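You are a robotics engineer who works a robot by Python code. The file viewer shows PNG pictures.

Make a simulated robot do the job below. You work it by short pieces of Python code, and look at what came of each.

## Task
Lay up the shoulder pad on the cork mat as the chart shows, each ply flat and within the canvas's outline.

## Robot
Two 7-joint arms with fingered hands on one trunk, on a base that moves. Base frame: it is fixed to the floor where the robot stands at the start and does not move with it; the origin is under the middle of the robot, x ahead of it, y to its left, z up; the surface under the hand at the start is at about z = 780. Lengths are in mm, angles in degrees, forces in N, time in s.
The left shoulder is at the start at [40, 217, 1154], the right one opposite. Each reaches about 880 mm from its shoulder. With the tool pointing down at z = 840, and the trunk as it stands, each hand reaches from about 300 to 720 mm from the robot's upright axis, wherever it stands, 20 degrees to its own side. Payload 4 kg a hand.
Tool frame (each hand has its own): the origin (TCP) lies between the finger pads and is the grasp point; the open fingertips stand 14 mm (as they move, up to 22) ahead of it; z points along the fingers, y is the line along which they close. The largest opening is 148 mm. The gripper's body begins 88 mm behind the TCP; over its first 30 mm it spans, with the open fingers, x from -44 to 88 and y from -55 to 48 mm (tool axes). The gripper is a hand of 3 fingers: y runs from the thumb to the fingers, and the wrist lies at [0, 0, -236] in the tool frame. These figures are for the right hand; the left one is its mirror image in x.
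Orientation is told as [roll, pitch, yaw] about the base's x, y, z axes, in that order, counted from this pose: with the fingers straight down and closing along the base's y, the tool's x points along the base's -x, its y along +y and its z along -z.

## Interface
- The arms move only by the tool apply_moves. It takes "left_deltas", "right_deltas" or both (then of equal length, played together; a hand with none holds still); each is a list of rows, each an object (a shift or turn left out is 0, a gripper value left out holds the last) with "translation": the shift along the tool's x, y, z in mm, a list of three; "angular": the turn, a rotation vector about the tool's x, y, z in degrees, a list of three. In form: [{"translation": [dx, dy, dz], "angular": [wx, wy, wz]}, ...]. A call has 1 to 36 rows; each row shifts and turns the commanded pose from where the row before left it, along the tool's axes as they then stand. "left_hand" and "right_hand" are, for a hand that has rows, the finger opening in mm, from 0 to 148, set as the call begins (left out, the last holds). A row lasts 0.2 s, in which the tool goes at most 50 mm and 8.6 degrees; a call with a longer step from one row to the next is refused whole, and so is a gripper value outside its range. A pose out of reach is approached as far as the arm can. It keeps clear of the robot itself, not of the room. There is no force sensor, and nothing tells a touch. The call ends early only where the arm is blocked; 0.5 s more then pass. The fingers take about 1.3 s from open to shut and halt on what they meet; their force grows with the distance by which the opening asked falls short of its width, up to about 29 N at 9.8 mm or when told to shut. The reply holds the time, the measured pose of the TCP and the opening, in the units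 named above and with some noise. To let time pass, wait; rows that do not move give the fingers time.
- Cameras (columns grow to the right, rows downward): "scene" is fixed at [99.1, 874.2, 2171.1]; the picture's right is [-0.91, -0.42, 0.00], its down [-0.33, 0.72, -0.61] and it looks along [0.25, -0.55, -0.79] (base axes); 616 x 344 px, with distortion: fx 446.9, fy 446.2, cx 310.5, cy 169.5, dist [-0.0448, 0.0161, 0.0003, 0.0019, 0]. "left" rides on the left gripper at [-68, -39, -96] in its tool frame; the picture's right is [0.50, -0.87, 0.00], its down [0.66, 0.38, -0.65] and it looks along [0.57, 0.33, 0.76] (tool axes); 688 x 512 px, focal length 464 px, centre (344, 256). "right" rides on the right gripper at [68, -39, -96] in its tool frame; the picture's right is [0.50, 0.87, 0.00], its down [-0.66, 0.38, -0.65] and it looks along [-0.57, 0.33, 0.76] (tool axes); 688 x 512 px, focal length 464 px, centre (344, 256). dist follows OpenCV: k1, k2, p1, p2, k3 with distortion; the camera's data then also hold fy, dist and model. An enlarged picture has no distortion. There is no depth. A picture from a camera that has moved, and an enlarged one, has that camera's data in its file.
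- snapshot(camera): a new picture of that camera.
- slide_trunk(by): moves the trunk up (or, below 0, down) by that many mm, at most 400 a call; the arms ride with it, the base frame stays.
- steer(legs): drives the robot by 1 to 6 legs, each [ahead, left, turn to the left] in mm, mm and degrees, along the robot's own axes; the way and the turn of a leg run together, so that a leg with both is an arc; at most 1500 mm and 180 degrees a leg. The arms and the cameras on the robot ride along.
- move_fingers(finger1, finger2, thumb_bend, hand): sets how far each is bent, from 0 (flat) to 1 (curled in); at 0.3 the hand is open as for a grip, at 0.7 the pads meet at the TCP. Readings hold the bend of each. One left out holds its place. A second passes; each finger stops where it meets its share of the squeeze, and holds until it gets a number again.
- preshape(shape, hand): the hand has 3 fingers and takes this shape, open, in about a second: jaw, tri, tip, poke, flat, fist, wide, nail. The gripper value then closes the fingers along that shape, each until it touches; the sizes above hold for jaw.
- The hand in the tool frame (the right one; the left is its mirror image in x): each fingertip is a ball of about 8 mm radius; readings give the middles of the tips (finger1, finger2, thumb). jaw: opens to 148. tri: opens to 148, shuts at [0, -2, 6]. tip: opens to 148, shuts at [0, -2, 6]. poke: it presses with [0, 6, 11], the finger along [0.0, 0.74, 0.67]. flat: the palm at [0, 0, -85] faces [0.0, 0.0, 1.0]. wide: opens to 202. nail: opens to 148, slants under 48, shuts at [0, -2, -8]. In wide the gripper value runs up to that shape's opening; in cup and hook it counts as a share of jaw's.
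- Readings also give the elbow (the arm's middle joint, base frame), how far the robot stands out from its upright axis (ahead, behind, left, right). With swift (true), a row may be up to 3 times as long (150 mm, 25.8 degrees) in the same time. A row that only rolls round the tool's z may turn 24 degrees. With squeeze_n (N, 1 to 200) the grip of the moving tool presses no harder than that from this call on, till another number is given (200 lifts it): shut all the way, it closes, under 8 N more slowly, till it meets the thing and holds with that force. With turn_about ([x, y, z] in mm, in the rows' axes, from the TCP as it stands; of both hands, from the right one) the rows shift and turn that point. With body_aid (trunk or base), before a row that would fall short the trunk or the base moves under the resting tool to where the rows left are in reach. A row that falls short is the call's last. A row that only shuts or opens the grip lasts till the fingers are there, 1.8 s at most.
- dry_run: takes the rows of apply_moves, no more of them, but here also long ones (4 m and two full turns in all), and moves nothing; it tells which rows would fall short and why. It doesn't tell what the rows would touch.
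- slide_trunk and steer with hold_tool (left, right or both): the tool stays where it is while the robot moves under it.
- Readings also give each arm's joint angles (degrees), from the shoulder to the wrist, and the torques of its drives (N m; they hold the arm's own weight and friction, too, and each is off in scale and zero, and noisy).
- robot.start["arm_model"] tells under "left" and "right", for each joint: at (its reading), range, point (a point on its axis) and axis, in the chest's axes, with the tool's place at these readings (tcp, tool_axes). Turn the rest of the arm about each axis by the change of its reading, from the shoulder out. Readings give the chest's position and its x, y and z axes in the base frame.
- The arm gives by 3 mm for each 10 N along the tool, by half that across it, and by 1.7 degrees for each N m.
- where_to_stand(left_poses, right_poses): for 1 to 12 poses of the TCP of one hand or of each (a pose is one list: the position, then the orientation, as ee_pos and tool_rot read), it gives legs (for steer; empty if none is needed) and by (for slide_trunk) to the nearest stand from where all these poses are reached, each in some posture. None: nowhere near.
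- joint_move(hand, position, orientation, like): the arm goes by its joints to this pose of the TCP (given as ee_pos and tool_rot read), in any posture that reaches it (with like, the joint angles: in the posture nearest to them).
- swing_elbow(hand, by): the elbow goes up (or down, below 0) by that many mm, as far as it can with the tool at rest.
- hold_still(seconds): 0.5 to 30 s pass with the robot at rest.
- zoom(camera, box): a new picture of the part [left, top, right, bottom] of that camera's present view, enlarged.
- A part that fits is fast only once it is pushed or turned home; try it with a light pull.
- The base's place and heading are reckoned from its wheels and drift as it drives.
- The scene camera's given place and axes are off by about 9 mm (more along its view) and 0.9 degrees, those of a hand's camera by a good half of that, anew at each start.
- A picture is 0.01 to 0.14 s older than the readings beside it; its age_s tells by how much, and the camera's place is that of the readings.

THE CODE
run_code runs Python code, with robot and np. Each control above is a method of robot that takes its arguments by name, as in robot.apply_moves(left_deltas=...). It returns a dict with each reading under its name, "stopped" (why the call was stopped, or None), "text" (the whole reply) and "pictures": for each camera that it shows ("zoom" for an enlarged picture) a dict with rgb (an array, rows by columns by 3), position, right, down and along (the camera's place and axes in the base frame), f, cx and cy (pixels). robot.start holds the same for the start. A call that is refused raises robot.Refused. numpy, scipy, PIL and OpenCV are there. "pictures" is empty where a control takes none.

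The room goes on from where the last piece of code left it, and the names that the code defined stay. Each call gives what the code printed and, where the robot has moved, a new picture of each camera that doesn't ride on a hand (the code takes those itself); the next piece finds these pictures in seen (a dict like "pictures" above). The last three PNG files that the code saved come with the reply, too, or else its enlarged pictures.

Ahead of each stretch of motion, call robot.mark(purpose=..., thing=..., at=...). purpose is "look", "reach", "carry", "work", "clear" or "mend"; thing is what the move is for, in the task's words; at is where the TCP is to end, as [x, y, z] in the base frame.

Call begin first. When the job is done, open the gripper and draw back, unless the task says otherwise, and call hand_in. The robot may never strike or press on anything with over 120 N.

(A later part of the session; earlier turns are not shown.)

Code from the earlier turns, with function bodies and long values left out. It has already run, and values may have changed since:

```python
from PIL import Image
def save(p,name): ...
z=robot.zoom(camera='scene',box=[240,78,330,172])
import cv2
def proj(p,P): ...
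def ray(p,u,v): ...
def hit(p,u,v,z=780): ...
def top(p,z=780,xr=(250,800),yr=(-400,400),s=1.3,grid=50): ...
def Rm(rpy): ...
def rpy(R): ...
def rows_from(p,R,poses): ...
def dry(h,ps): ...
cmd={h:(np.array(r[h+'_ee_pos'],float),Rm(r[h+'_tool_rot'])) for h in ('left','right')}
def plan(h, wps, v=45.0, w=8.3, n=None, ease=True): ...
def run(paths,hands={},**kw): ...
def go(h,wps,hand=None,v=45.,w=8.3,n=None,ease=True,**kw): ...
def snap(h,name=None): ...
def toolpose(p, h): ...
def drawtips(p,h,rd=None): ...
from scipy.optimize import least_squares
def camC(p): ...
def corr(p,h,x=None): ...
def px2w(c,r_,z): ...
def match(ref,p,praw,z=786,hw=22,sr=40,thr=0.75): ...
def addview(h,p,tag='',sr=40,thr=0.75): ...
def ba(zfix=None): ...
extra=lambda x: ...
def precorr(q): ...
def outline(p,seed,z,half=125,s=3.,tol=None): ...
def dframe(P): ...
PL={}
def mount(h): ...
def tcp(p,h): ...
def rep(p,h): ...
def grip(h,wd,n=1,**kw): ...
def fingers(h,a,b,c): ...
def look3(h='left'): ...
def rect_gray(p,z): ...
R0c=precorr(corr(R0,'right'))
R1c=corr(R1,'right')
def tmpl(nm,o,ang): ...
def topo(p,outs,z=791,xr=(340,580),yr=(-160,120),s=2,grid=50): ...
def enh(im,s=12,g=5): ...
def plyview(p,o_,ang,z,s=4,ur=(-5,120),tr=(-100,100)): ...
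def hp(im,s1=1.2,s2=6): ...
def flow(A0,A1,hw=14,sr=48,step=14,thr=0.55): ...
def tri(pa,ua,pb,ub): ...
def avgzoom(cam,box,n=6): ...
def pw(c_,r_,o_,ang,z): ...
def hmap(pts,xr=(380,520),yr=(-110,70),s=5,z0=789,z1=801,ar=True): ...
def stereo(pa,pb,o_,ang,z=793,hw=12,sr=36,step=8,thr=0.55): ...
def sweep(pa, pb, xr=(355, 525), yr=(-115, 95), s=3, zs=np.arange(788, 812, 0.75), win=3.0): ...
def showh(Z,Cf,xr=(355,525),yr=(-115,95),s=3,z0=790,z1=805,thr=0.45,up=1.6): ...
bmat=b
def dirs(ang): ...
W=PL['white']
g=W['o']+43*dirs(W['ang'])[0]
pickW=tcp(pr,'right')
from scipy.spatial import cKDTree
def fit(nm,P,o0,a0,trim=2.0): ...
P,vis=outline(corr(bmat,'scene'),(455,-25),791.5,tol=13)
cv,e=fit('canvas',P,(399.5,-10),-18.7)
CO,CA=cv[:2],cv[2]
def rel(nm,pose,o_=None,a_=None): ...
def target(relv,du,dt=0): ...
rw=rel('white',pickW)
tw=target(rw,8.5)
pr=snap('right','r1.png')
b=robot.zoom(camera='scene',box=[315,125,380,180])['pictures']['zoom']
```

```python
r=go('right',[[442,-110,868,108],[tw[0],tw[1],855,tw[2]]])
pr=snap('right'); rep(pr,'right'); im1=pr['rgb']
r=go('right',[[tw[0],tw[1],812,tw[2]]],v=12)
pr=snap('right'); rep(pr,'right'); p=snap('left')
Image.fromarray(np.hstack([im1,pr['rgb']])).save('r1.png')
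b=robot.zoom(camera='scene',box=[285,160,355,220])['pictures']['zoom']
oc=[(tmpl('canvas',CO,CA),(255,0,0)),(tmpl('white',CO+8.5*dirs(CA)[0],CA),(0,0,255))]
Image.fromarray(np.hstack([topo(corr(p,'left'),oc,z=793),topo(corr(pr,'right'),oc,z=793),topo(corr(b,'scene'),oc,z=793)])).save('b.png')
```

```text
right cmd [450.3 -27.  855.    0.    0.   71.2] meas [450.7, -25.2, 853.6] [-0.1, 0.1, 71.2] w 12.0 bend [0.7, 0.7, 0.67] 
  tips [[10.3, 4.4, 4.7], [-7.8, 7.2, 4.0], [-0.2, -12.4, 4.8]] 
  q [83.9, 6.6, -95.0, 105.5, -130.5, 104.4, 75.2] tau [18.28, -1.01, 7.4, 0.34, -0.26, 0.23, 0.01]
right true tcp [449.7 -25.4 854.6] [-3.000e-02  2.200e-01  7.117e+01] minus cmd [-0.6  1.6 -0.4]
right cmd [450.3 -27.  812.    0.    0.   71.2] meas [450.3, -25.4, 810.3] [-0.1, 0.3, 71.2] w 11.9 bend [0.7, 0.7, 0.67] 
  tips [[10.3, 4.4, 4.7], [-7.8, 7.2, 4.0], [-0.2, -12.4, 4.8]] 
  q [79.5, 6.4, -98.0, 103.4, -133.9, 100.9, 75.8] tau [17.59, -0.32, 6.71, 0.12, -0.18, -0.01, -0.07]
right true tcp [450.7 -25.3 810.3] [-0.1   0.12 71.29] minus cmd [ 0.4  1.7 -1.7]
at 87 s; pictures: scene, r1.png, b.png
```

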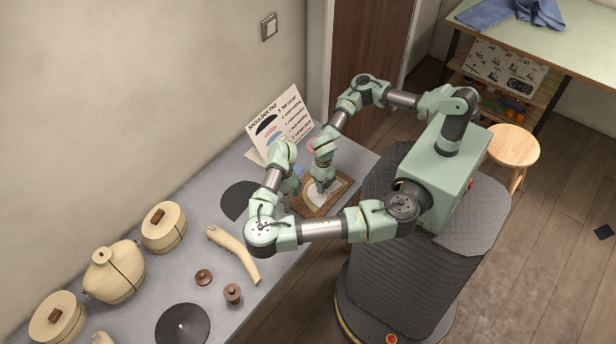

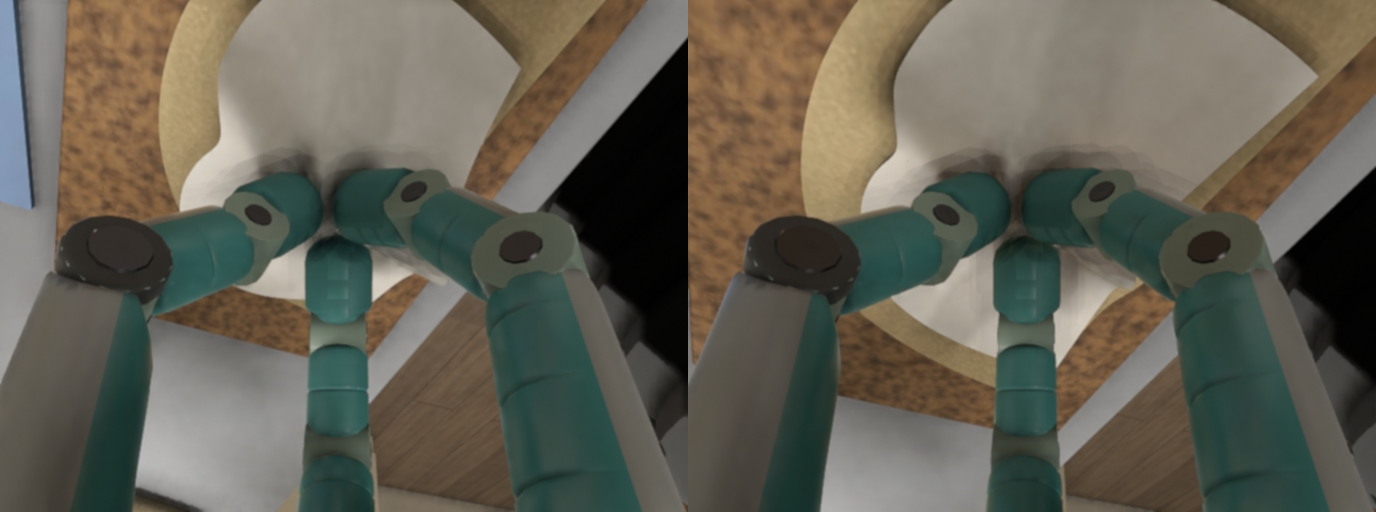

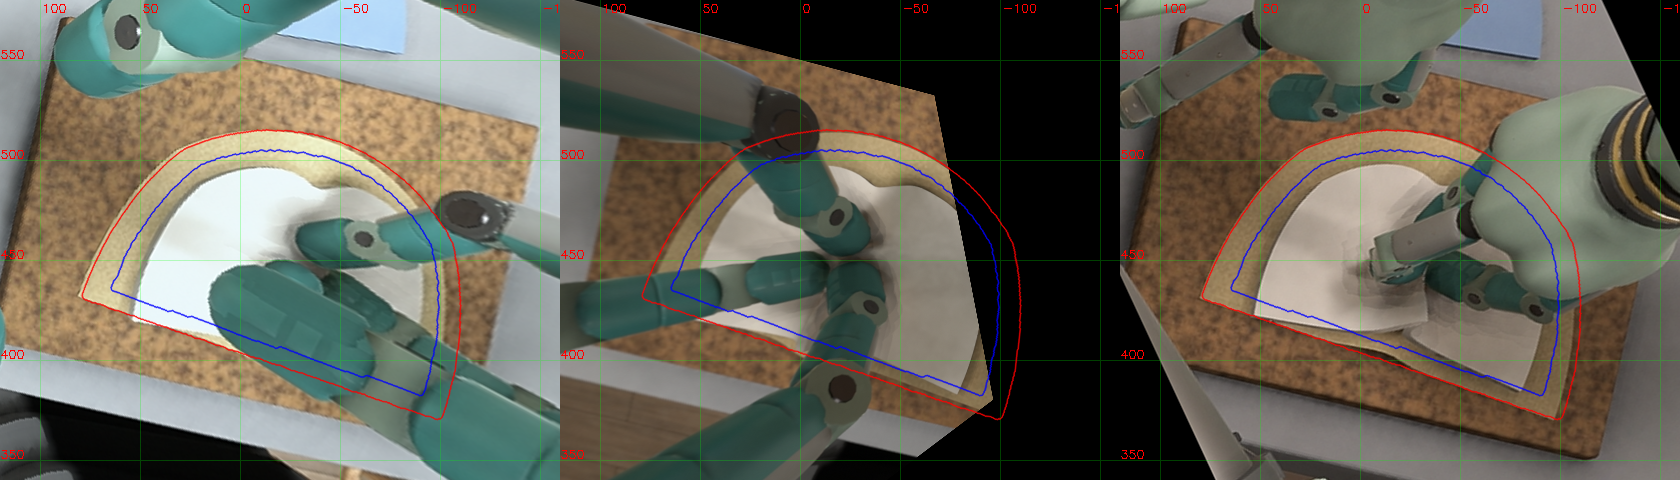

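```python
r=go('right',[[tw[0],tw[1]-1.5,807.8,tw[2]]])
pr=snap('right'); rep(pr,'right')
fingers('right',0.605,0.605,0.605)
def look(h,oc,z=794):
    pr=snap('right'); p=snap('left'); q=pr if h=='right' else p; rep(q,h); save(q,'r1.png')
    b=robot.zoom(camera='scene',box=[285,160,355,220])['pictures']['zoom']
    Image.fromarray(np.hstack([topo(corr(p,'left'),oc,z=z),topo(corr(pr,'right'),oc,z=z),topo(corr(b,'scene'),oc,z=z)])).save('b.png')
    return p,pr,b
p,pr,b=look('right',oc)
```

```text
right cmd [450.3 -28.5 807.8   0.    0.   71.2] meas [449.9, -26.8, 809.4] [-0.1, 0.2, 71.3] w 11.9 bend [0.7, 0.7, 0.67] 
  tips [[10.3, 4.4, 4.7], [-7.8, 7.2, 4.0], [-0.2, -12.4, 4.8]] 
  q [79.2, 6.5, -98.1, 103.4, -134.1, 100.7, 75.8] tau [16.01, 0.09, 5.87, 0.5, -0.22, 0.1, 0.01]
right true tcp [450.8 -27.7 808.9] [-0.19  0.15 71.26] minus cmd [0.5 0.8 1.1]
25.9 [0.62, 0.62, 0.6] [[19.5, 11.1, 4.0], [-19.6, 11.6, 5.0], [-0.5, -23.6, 4.9]] 89.1 [17.64, -1.05, 6.79, 0.6, -0.09, 0.1, -0.03]
right true tcp [451.1 -26.7 808.5] [-0.2   0.12 71.16] minus cmd [0.8 1.8 0.7]
at 89 s; pictures: scene, r1.png, b.png
```

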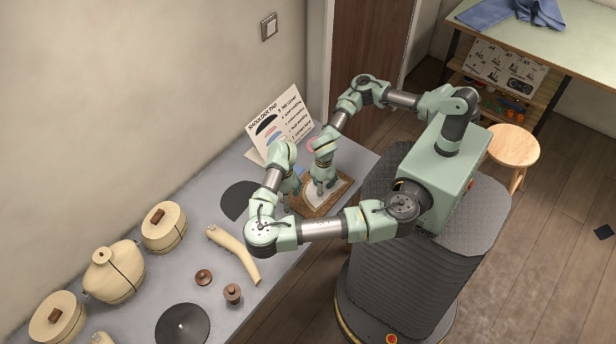

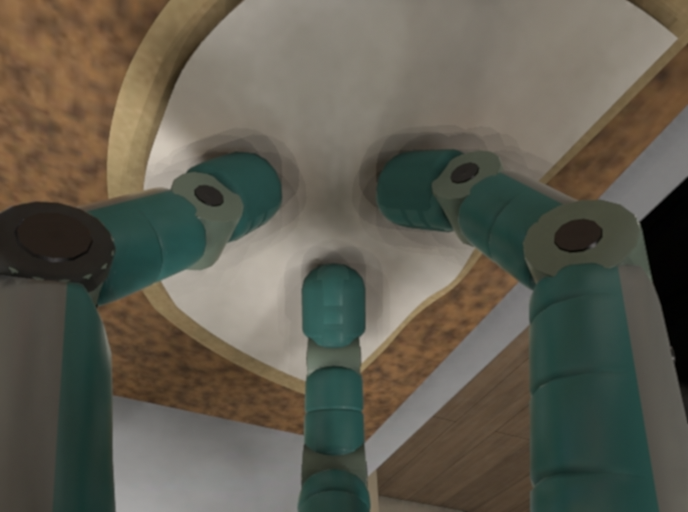

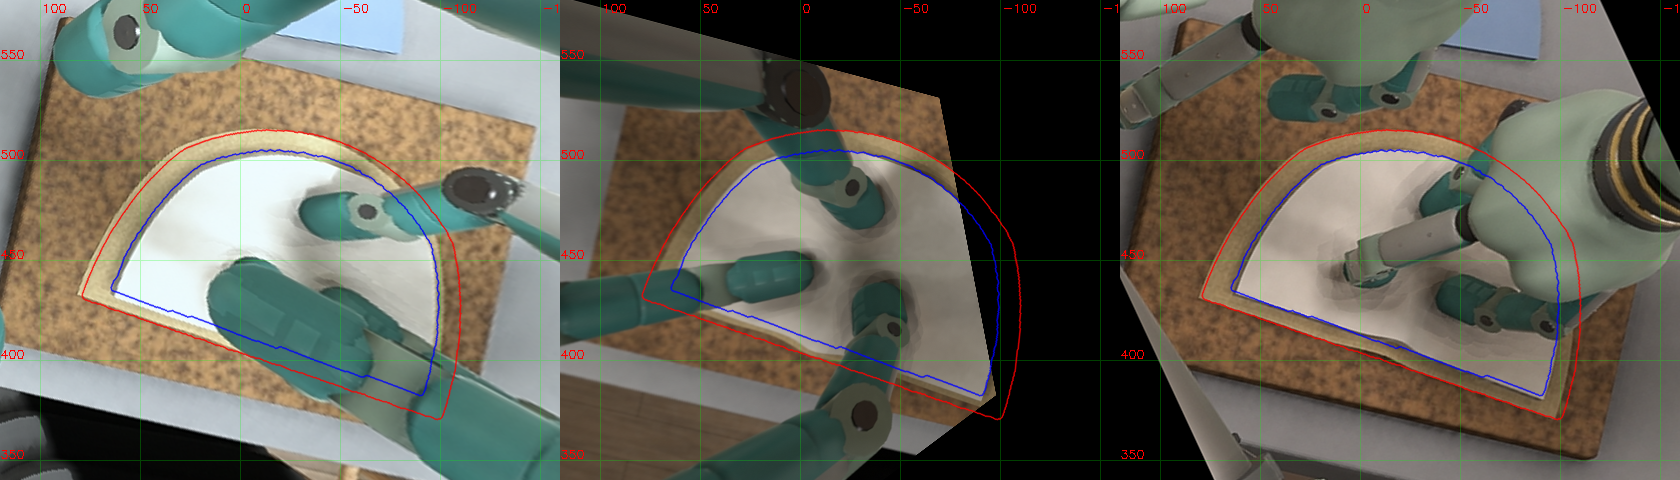

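```python
Bl=PL['blue']; g=Bl['o']+35*dirs(Bl['ang'])[0]; print(g)
robot.mark(purpose='reach',thing='medium wadding',at=[g[0],g[1],796])
r=go('right',[[tw[0],tw[1]-1.5,826,tw[2]],[525,-31,850,76],[g[0],g[1],832,Bl['ang']+90]],v=32)
p,pr,b=look('right',oc)
a=robot.zoom(camera='left',box=[220,200,500,410]); save(a['pictures']['zoom'],'a.png')
```

```text
[600.25153598 -34.34231635]
right cmd [600.3 -34.3 832.    0.    0.   81.1] meas [599.6, -33.4, 831.0] [0.0, 0.2, 81.0] w 30.3 bend [0.6, 0.6, 0.6] 
  tips [[22.8, 12.2, 5.9], [-22.7, 12.5, 5.8], [-1.4, -26.2, 6.1]] 
  q [84.6, -2.3, -98.4, 64.3, -120.9, 96.3, 36.7] tau [20.92, -0.72, 6.8, -0.11, -0.15, 0.03, -0.03]
right true tcp [599.5 -32.6 831.4] [5.000e-02 2.400e-01 8.105e+01] minus cmd [-0.8  1.7 -0.6]
at 91 s; pictures: scene, r1.png, b.png, a.png
```

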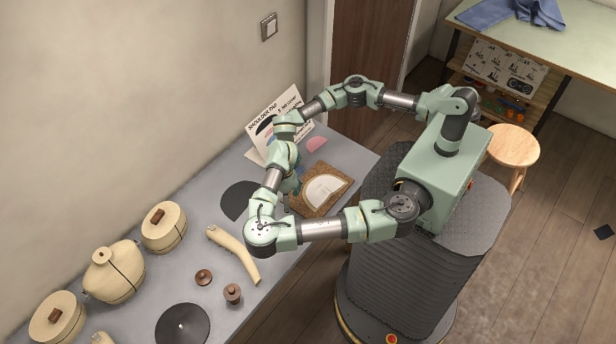

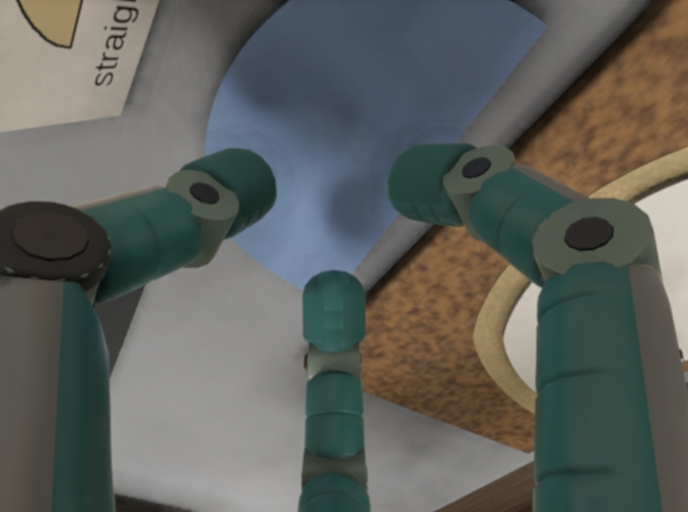

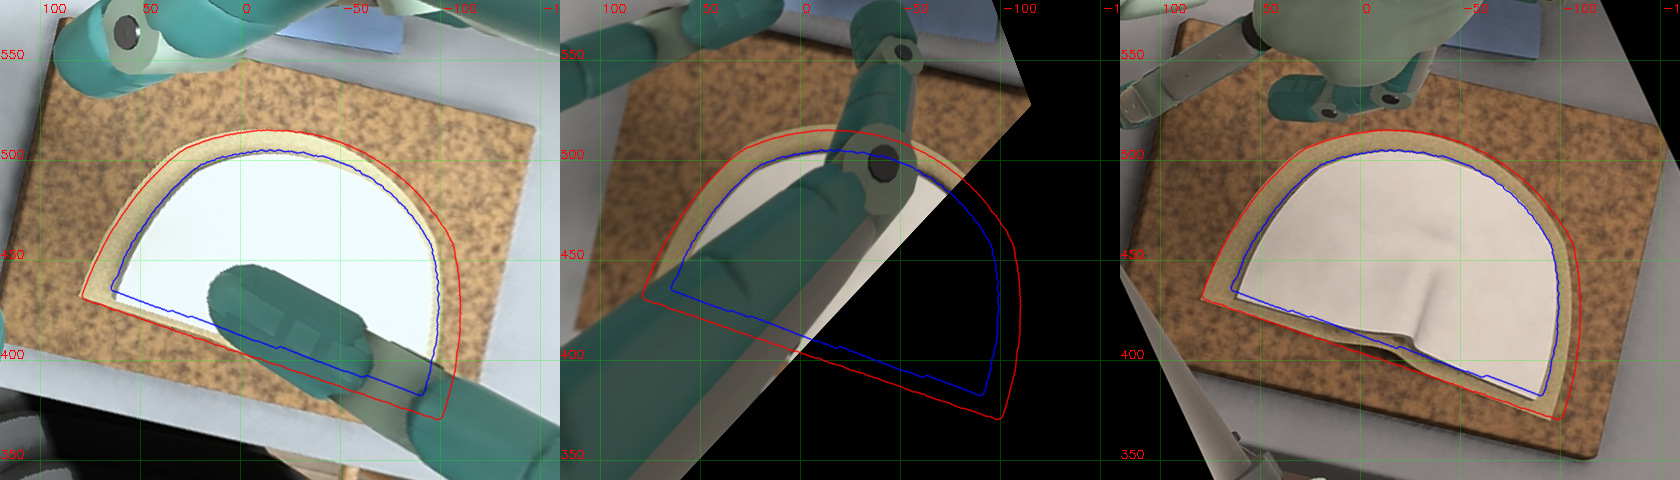

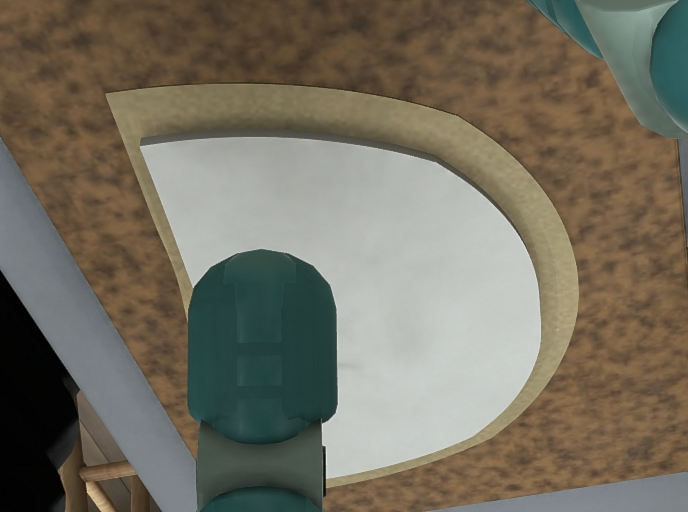

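```python
zs_=avgzoom('scene',[298,168,352,212],6); Image.fromarray(cv2.resize(zs_['rgb'],None,fx=2,fy=2,interpolation=cv2.INTER_CUBIC)).save('a.png')
Image.fromarray(topo(zs_,[],z=794,xr=(360,520),yr=(-115,90),s=5)).save('b.png')
```

```text
at 91 s; pictures: a.png, b.png
```

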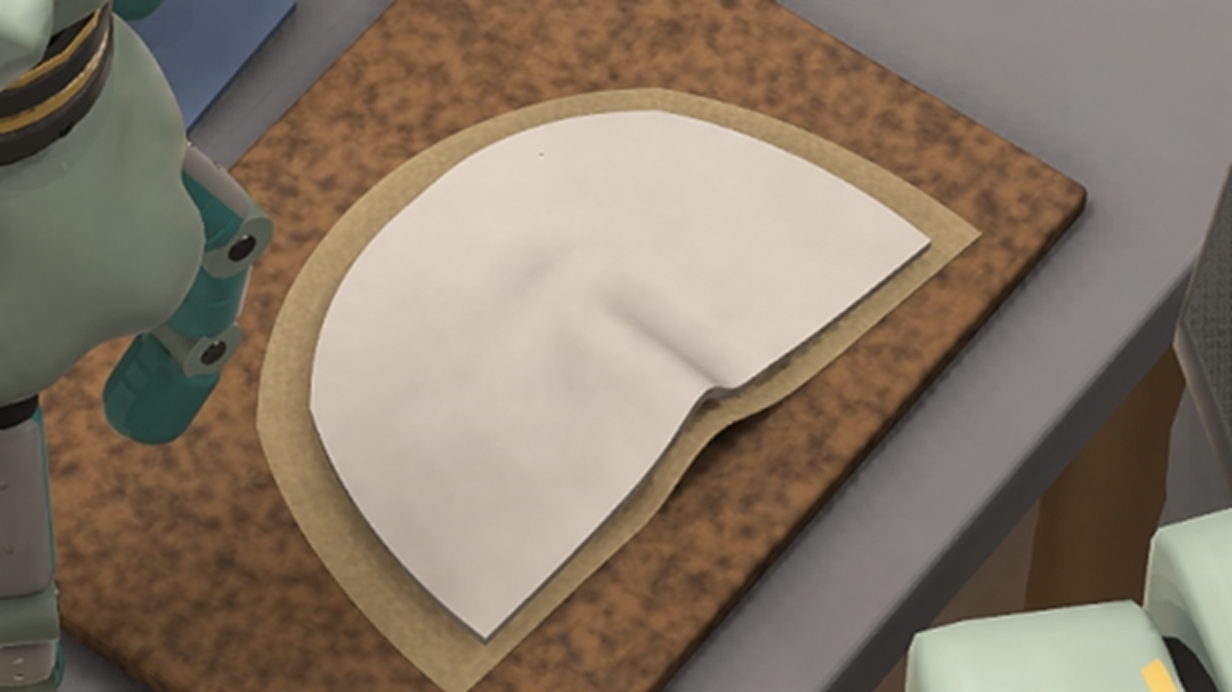

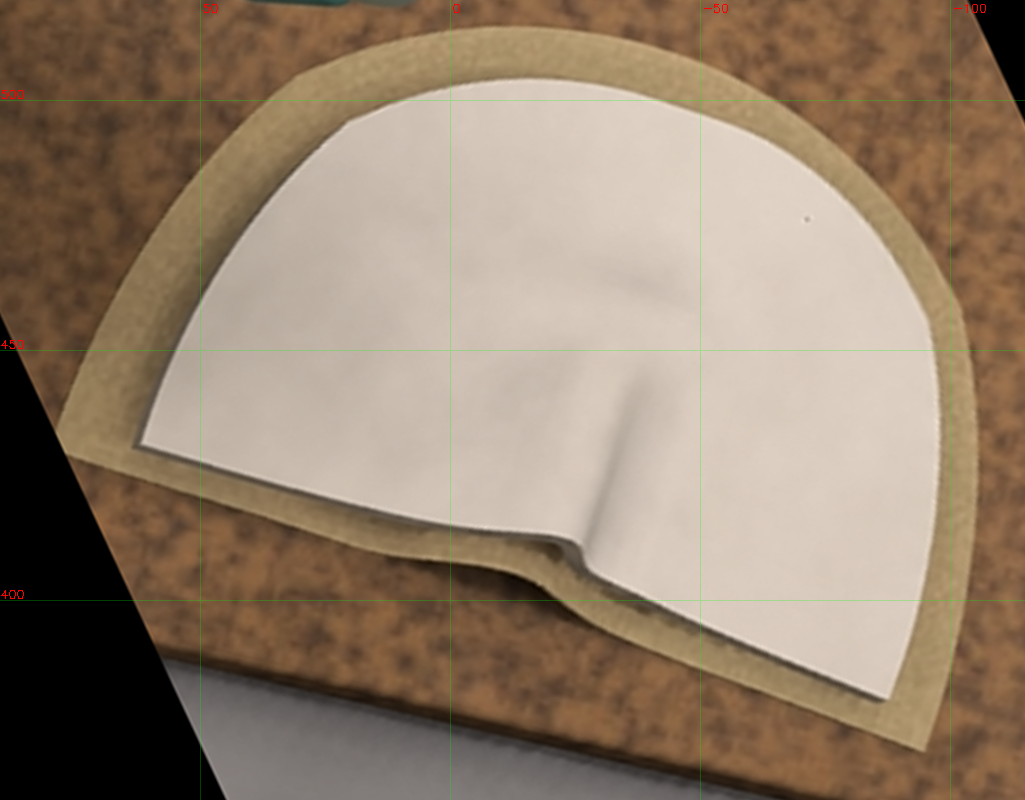

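```python
Sz=corr(z['pictures']['zoom'],'scene')
tl_,e1=tri(R0c,(191,510),Sz,(160,182)); bl_,e2=tri(R0c,(287,280),Sz,(251,341)); br_=hit(R1c,102,137,783); print(tl_,e1,bl_,e2,br_)
nrm=np.cross(tl_-bl_,br_-bl_); nrm/=np.linalg.norm(nrm); nrm*=-np.sign(nrm[0]); print(nrm)
g=Bl['o']+42*dirs(Bl['ang'])[0]; Rg=Rm([0,0,Bl['ang']+90])
for nm,t in (('thumb knuckle',[0,-72,-35]),('thumb knuckle hi',[0,-72,-60]),('cam',[90,-52,-85])): print(nm,(np.r_[g,796]+Rg@np.array(t)-bl_)@nrm)
ob=[(tmpl('blue',Bl['o'],Bl['ang']),(255,0,0))]; kwb=dict(z=783,xr=(520,700),yr=(-130,70),s=3)
Image.fromarray(topo(corr(pr,'right'),ob,**kwb)).save('b.png')
```

```text
[772.78675815 -44.69557442 968.60857302] 0.6517235670440729 [672.31596297 -24.15285515 785.8389612 ] 1.6865955117115727 [ 611.56195395 -319.00441933  783.        ]
[-0.85507904  0.17147718  0.48932138]
thumb knuckle 13.135584593558947
thumb knuckle hi 25.368619086589753
cam 51.75405673322676
at 91 s; pictures: b.png
```

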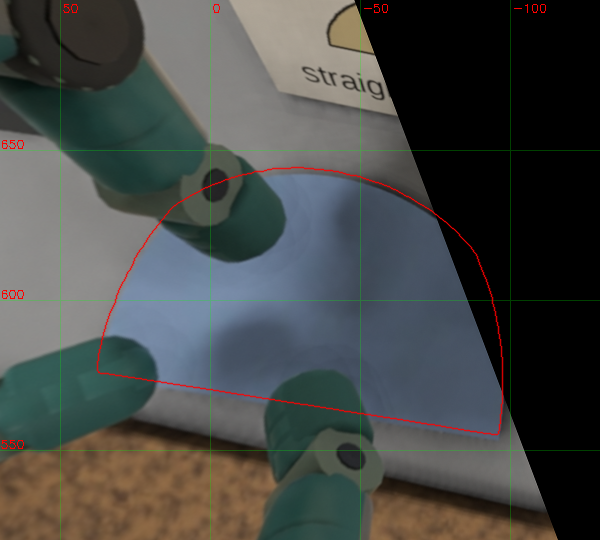

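```python
PL['blue']['o']=np.array([564.5,-28.9]); g=PL['blue']['o']+42*dirs(Bl['ang'])[0]; yb=Bl['ang']+90
r=go('right',[[g[0],g[1]-1,812,yb],[g[0],g[1]-1,794.8,yb]],v=10,hand=21)
pr=snap('right'); rep(pr,'right'); pickB=tcp(pr,'right'); pB0=pr
r=grip('right',7,n=5,squeeze_n=10)
pr=snap('right'); rep(pr,'right')
Image.fromarray(np.hstack([pB0['rgb'],pr['rgb']])).save('r1.png')
```

```text
right cmd [606.  -36.4 794.8   0.    0.   81.1] meas [606.5, -35.9, 794.2] [0.0, 0.1, 81.0] w 20.1 bend [0.69, 0.69, 0.65] 
  tips [[10.9, 5.6, 2.9], [-10.3, 6.2, 2.6], [0.9, -14.3, 3.6]] 
  q [80.9, -3.8, -99.4, 58.9, -121.5, 93.0, 34.9] tau [20.65, -1.22, 5.78, -0.07, -0.13, 0.09, 0.04]
right true tcp [607.7 -35.7 795.6] [-0.09  0.29 81.  ] minus cmd [1.7 0.7 0.8]
right cmd [606.  -36.4 794.8   0.    0.   81.1] meas [606.2, -35.7, 794.4] [-0.1, 0.1, 81.0] w 7.2 bend [0.71, 0.71, 0.69] 
  tips [[5.8, 4.2, 4.3], [-6.2, 4.1, 3.8], [0.6, -6.6, 3.8]] 
  q [80.9, -3.8, -99.4, 59.0, -121.5, 93.0, 35.0] tau [20.73, -0.7, 6.08, 0.17, 0.03, 0.23, -0.09]
right true tcp [607.4 -35.5 795.8] [-0.12  0.28 80.98] minus cmd [1.5 0.9 1. ]
at 94 s; pictures: scene, r1.png
```

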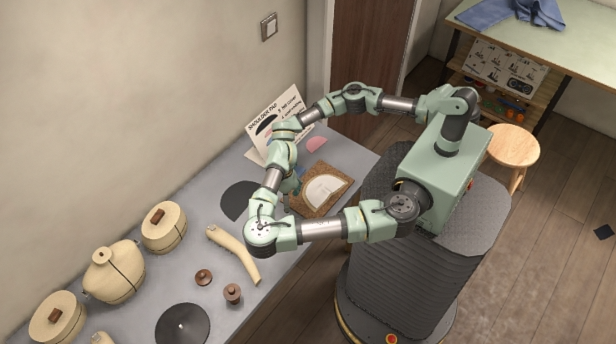

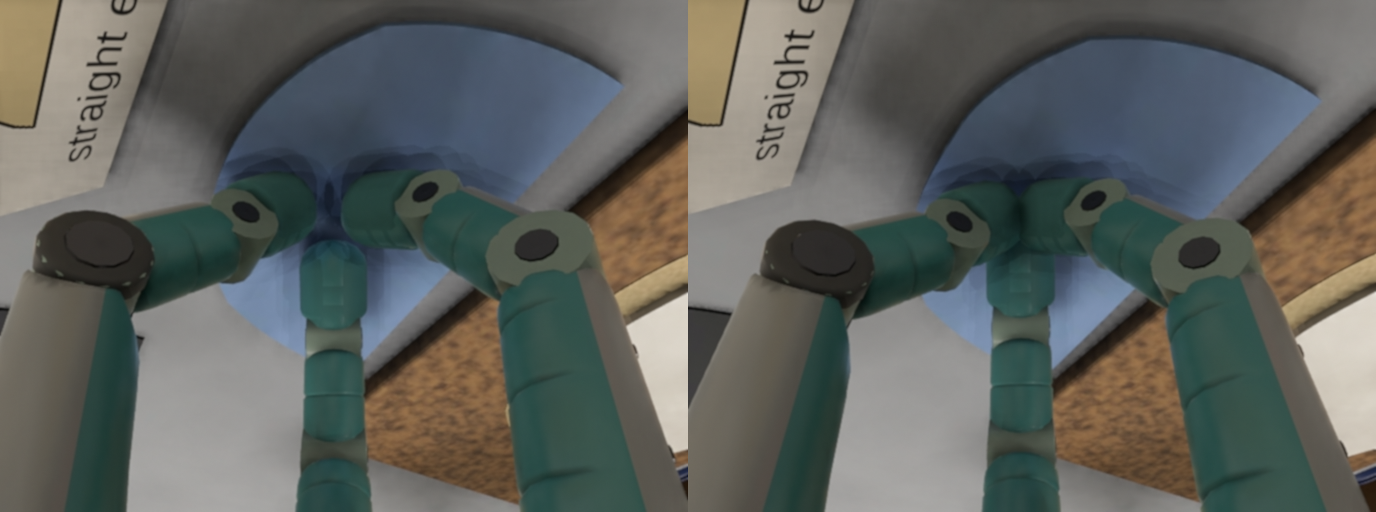

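```python
r=go('right',[[g[0],g[1]-1,808,yb]],v=8)
pr=snap('right','r1.png'); rep(pr,'right')
Image.fromarray(topo(corr(pr,'right'),[(tmpl('blue',Bl['o'],Bl['ang']),(255,0,0))],**kwb)).save('b.png')
```

```text
right cmd [606.  -36.4 808.    0.    0.   81.1] meas [605.9, -35.7, 807.6] [0.0, 0.2, 81.0] w 6.7 bend [0.69, 0.69, 0.68] 
  tips [[8.5, 5.6, 6.2], [-9.2, 5.8, 6.5], [-0.3, -11.4, 5.5]] 
  q [82.2, -3.4, -99.2, 60.2, -121.1, 94.0, 35.2] tau [21.31, -1.18, 6.54, -0.43, -0.04, 0.11, -0.09]
right true tcp [606.4 -36.5 808.5] [-1.000e-02  3.000e-01  8.095e+01] minus cmd [ 0.4 -0.1  0.5]
at 95 s; pictures: scene, r1.png, b.png
```

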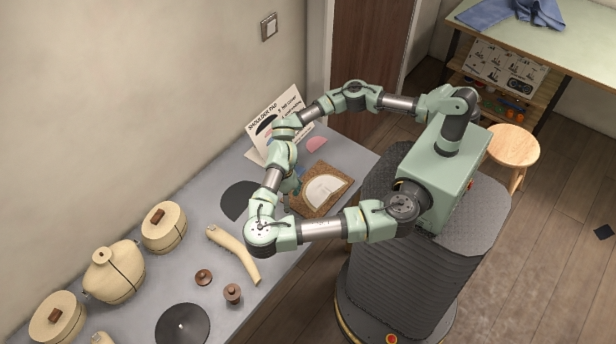

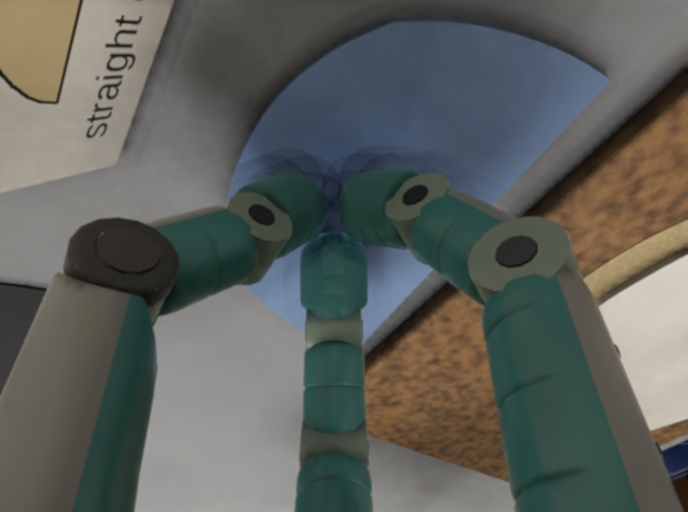

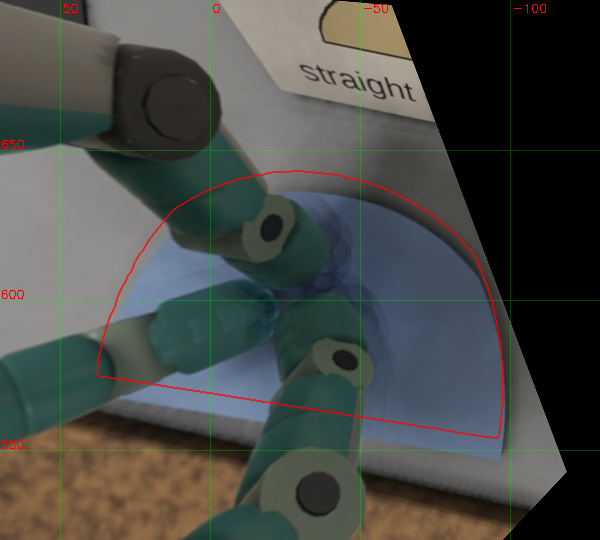

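```python
robot.mark(purpose='mend',thing='medium wadding',at=[600,-35,796])
g=np.array([558.2,-28.5])+42*dirs(Bl['ang'])[0]
r=go('right',[[g[0],g[1]-0.7,806,yb]],n=3,hand=26)
pr=snap('right'); rep(pr,'right'); pB1=pr
r=go('right',[[g[0],g[1]-0.7,794.5,yb]],v=8)
pr=snap('right'); rep(pr,'right'); pickB=tcp(pr,'right'); pB0=pr
Image.fromarray(np.hstack([pB1['rgb'],pr['rgb']])).save('r1.png')
ob=[(tmpl('blue',(558.2,-28.5),Bl['ang']),(255,0,0))]
Image.fromarray(np.hstack([topo(corr(pB1,'right'),ob,**kwb),topo(corr(pr,'right'),ob,**kwb)])).save('b.png')
```

```text
right cmd [599.7 -35.7 806.    0.    0.   81.1] meas [599.9, -35.2, 805.4] [-0.1, 0.1, 81.0] w 27.4 bend [0.63, 0.63, 0.63] 
  tips [[19.1, 11.0, 6.2], [-18.6, 9.5, 5.7], [0.3, -20.7, 6.2]] 
  q [82.0, -2.8, -99.3, 62.3, -121.5, 93.8, 36.7] tau [20.9, -0.73, 6.22, -0.33, -0.09, 0.11, 0.05]
right true tcp [601.4 -34.2 805.1] [1.000e-02 2.400e-01 8.094e+01] minus cmd [ 1.7  1.5 -0.9]
right cmd [599.7 -35.7 794.5   0.    0.   81.1] meas [600.1, -34.9, 797.4] [-0.1, 0.2, 81.1] w 27.9 bend [0.63, 0.63, 0.63] 
  tips [[19.1, 11.0, 6.2], [-17.8, 11.0, 6.4], [0.3, -20.7, 6.2]] 
  q [81.1, -3.0, -99.5, 61.6, -121.8, 93.0, 36.8] tau [17.71, -1.1, 5.01, -0.65, -0.05, 0.09, -0.11]
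right true tcp [601.6 -34.8 797.2] [-0.16  0.17 81.  ] minus cmd [1.9 0.9 2.7]
at 97 s; pictures: scene, r1.png, b.png
```

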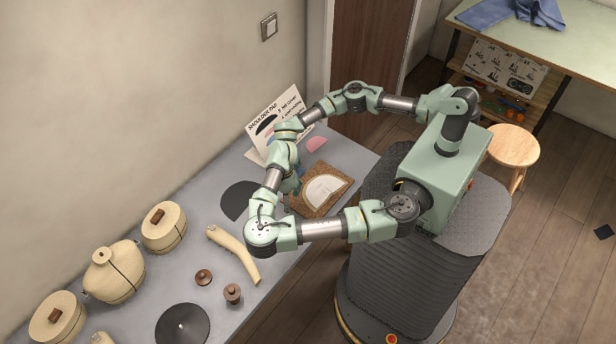

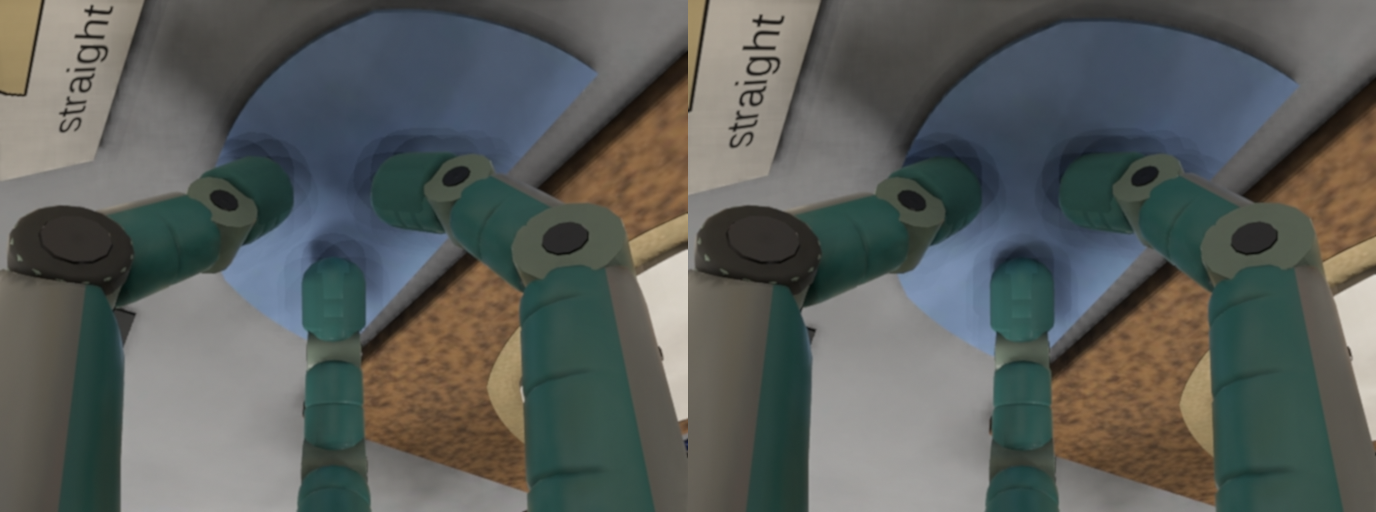

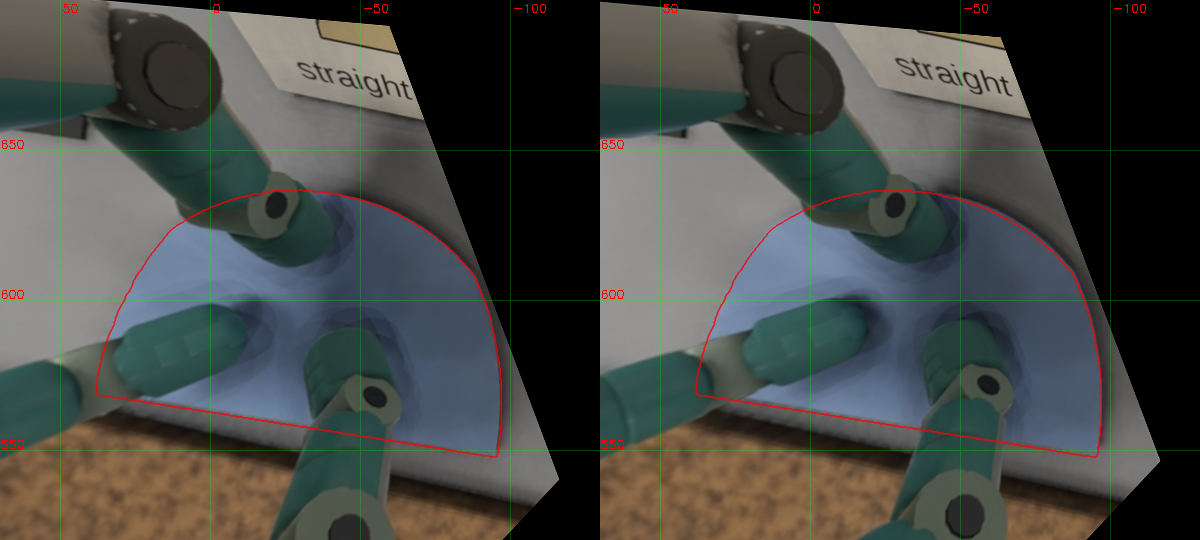

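```python
PL['blue']['o']=np.array([558.2,-28.5]); rb=rel('blue',pickB); tb=target(rb,18); print(rb,tb)
r=grip('right',6,n=5,squeeze_n=10)
pr=snap('right'); rep(pr,'right'); im1=pr['rgb']
robot.mark(purpose='carry',thing='medium wadding',at=[tb[0],tb[1],812])
r=go('right',[[g[0],g[1]-0.7,815,yb],[g[0]-12,g[1],845,yb-1]],v=16)
pr=snap('right'); rep(pr,'right')
Image.fromarray(np.hstack([im1,pr['rgb']])).save('r1.png')
```

```text
(np.float64(43.858078274462045), np.float64(0.4823053304459011), np.float64(89.95012723036268)) (np.float64(459.1061717005883), np.float64(-29.72469864502209), np.float64(71.14854869630557))
right cmd [599.7 -35.7 794.5   0.    0.   81.1] meas [598.9, -34.7, 794.8] [0.0, 0.3, 81.1] w 9.4 bend [0.72, 0.72, 0.68] 
  tips [[5.6, 3.7, 2.4], [-4.8, 2.9, 2.0], [-0.5, -6.9, 2.2]] 
  q [80.9, -3.0, -99.6, 61.6, -121.9, 92.9, 36.9] tau [19.98, -0.89, 5.67, 0.17, 0.04, 0.21, -0.05]
right true tcp [600.7 -35.  795. ] [-2.000e-02  2.300e-01  8.095e+01] minus cmd [1.  0.7 0.5]
right cmd [587.7 -35.  845.    0.    0.   80.1] meas [587.6, -35.3, 842.1] [0.0, 0.0, 80.1] w 6.7 bend [0.68, 0.69, 0.68] 
  tips [[9.6, 5.7, 5.9], [-8.7, 5.2, 5.8], [0.0, -10.8, 6.6]] 
  q [86.0, -0.4, -98.2, 69.5, -120.5, 96.9, 40.5] tau [21.33, -0.07, 7.44, -0.77, -0.01, 0.24, -0.07]
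right true tcp [588.3 -35.  843.2] [-9.000e-02 -4.000e-02  8.008e+01] minus cmd [ 0.6 -0.  -1.8]
at 101 s; pictures: scene, r1.png
```

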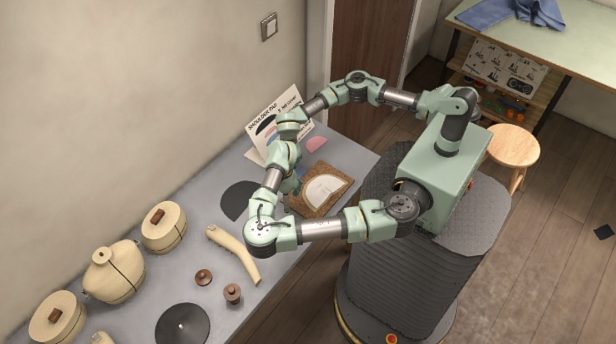

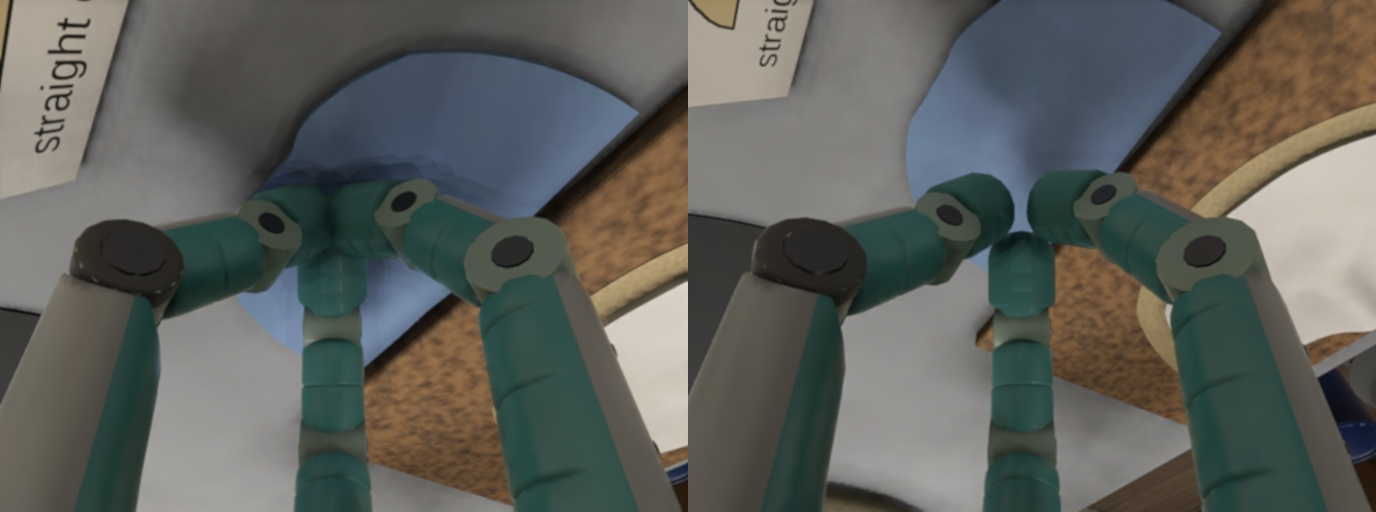

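```python
def edgepts(p,seed,z,chan,half=110,s=3.):
    xr=(seed[0]-half,seed[0]+half); yr=(seed[1]-half,seed[1]+half)
    im=top(p,z=z,xr=xr,yr=yr,s=s,grid=0); f=cv2.GaussianBlur(im.astype(np.float32),(0,0),1.0)
    m=chan(f).astype(np.uint8); m=cv2.morphologyEx(m,cv2.MORPH_OPEN,np.ones((5,5),np.uint8))
    k,lb,stt,_=cv2.connectedComponentsWithStats(m); m=(lb==1+stt[1:,4].argmax()).astype(np.uint8)
    bad=((f[...,1]>f[...,0]*1.18)&(f[...,1]>f[...,2]*0.93))|(f.sum(2)<12); bad=cv2.dilate(bad.astype(np.uint8),np.ones((13,13),np.uint8))
    cs,_=cv2.findContours(m,cv2.RETR_EXTERNAL,cv2.CHAIN_APPROX_NONE); cc=max(cs,key=len)[:,0]; cc=cc[bad[cc[:,1],cc[:,0]]==0]
    return np.c_[xr[1]-cc[:,1]/s,yr[1]-cc[:,0]/s]
isblue=lambda f:(f[...,2]>f[...,0]*1.25)&(f[...,2]>f[...,1]*1.1)
prc=corr(pr,'right'); P=edgepts(prc,(590,-30),783,isblue); bv,e=fit('blue',P,(553,-28),-10); print(bv,e)
pl_=corr(snap('left'),'left')
ob=[(tmpl('blue',bv[:2],bv[2]),(255,0,0))]
Image.fromarray(np.hstack([topo(prc,ob,**kwb),topo(pl_,ob,**kwb)])).save('b.png')
```

```text
[548.86097415 -26.10468885  -7.79773375] [0.35224271 0.77548907 1.80970478]
at 101 s; pictures: b.png
```

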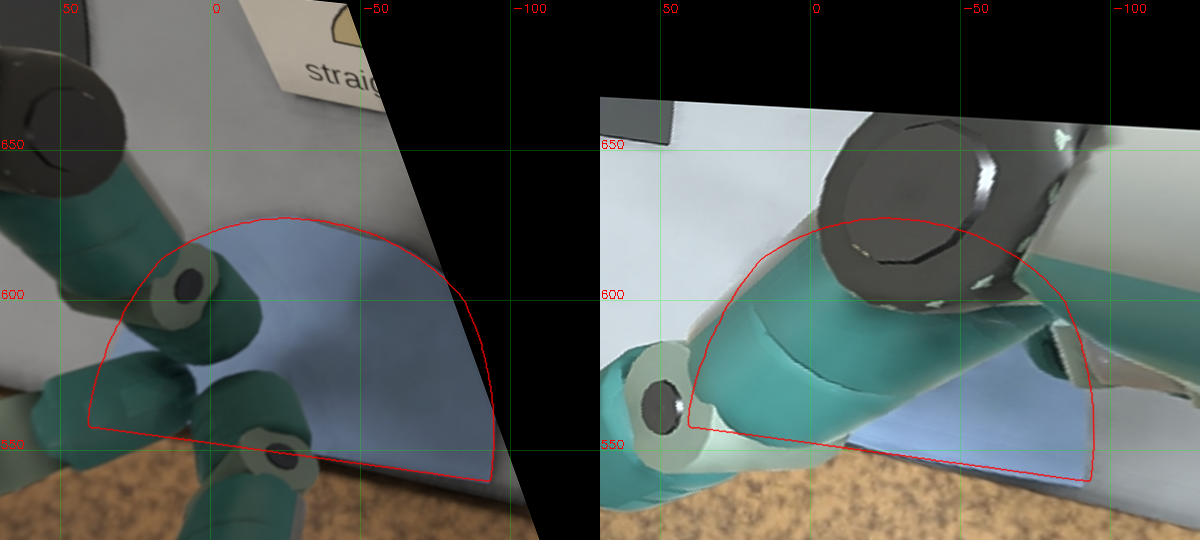

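```python
PL['blue']['o']=bv[:2].copy(); PL['blue']['ang']=bv[2]; g=bv[:2]+37*dirs(bv[2])[0]; yb=bv[2]+90; print(g)
robot.mark(purpose='mend',thing='medium wadding',at=[g[0],g[1],796])
r=go('right',[[g[0]-1,g[1]-0.7,815,yb],[g[0]-1,g[1]-0.7,792,yb]],v=10,hand=36)
pr=snap('right'); rep(pr,'right'); pickB=tcp(pr,'right'); pB0=pr
r=grip('right',0,n=5,squeeze_n=10)
pr=snap('right'); rep(pr,'right')
Image.fromarray(np.hstack([pB0['rgb'],pr['rgb']])).save('r1.png')
```

```text
[585.51884283 -31.12471509]
right cmd [584.5 -31.8 792.    0.    0.   82.2] meas [584.2, -31.9, 797.3] [0.1, 0.0, 82.0] w 37.5 bend [0.61, 0.6, 0.6] 
  tips [[22.5, 13.3, 5.5], [-23.0, 12.1, 5.8], [-0.5, -25.6, 5.2]] 
  q [81.2, -1.7, -99.9, 66.5, -122.1, 92.7, 39.5] tau [15.36, -1.38, 4.11, -0.67, -0.05, -0.1, -0.05]
right true tcp [585.3 -30.8 797.6] [1.300e-01 7.000e-02 8.198e+01] minus cmd [0.8 1.  5.6]
right cmd [584.5 -31.8 792.    0.    0.   82.2] meas [584.9, -31.2, 798.1] [0.0, 0.0, 82.0] w 12.2 bend [0.65, 0.65, 0.67] 
  tips [[13.7, 7.8, 6.0], [-14.6, 7.9, 6.8], [-0.9, -13.7, 7.5]] 
  q [81.3, -1.7, -99.9, 66.4, -122.1, 92.7, 39.4] tau [14.69, -1.26, 3.21, -0.83, -0.03, 0.07, -0.06]
right true tcp [584.5 -31.  798.1] [-2.000e-02 -1.000e-02  8.199e+01] minus cmd [-0.   0.8  6.1]
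at 104 s; pictures: scene, r1.png
```

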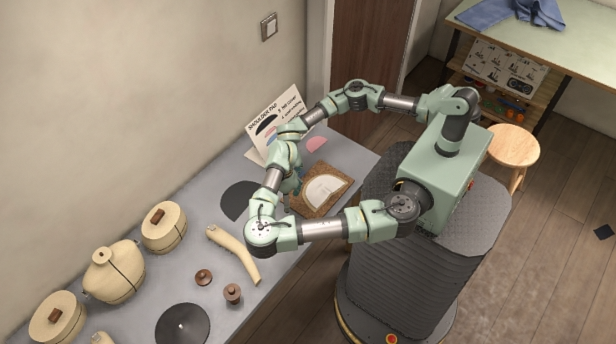

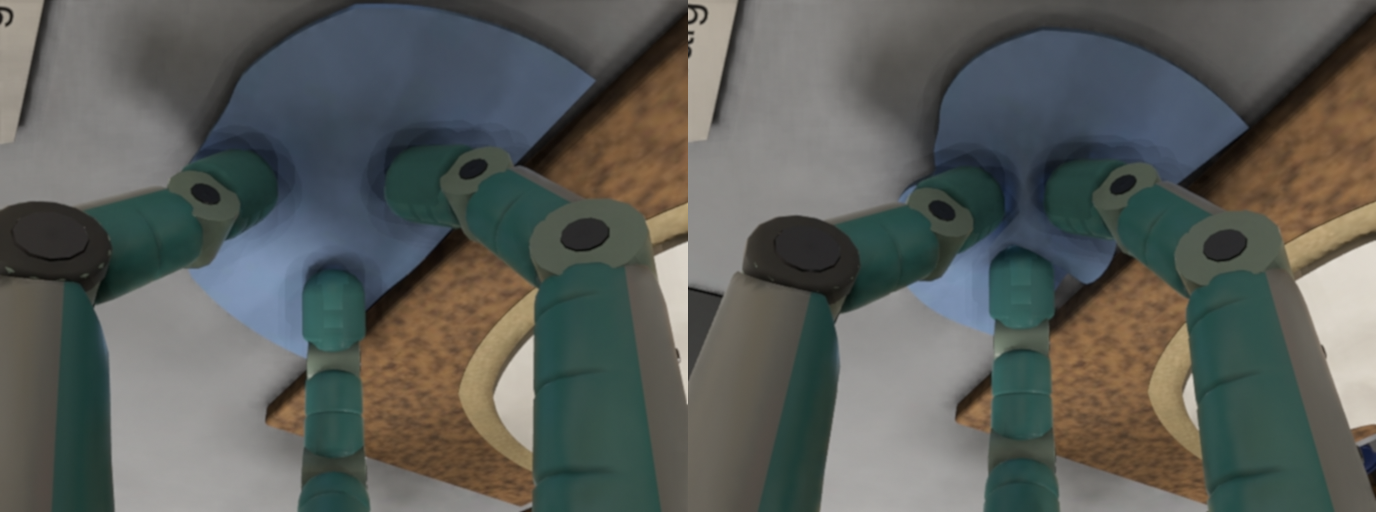

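```python
rb=rel('blue',pickB); tb=target(rb,18); print(rb,tb)
robot.mark(purpose='carry',thing='medium wadding',at=[tb[0],tb[1],812])
r=go('right',[[g[0]-1,g[1]-0.7,800,yb],[g[0]-1,g[1]-0.7,815,yb],[g[0]-8,g[1],842,yb-1]],v=12,squeeze_n=5)
pr=snap('right','r1.png'); rep(pr,'right')
```

```text
(np.float64(36.74910238823303), np.float64(0.29967880609992253), np.float64(89.77660517363336)) (np.float64(452.31766903129494), np.float64(-27.606415824580598), np.float64(70.97502663957624))
right cmd [577.5 -31.1 842.    0.    0.   81.2] meas [576.5, -29.6, 841.6] [0.2, 0.1, 81.5] w 10.0 bend [0.68, 0.68, 0.68] 
  tips [[12.4, 5.0, 5.3], [-11.5, 5.9, 5.6], [0.0, -9.6, 4.3]] 
  q [86.0, -0.2, -97.8, 71.8, -121.3, 97.7, 40.9] tau [21.28, -0.74, 7.17, -0.18, 0.02, 0.2, -0.04]
right true tcp [578.5 -30.6 842.7] [2.000e-01 8.000e-02 8.154e+01] minus cmd [0.9 0.6 0.7]
at 105 s; pictures: scene, r1.png
```

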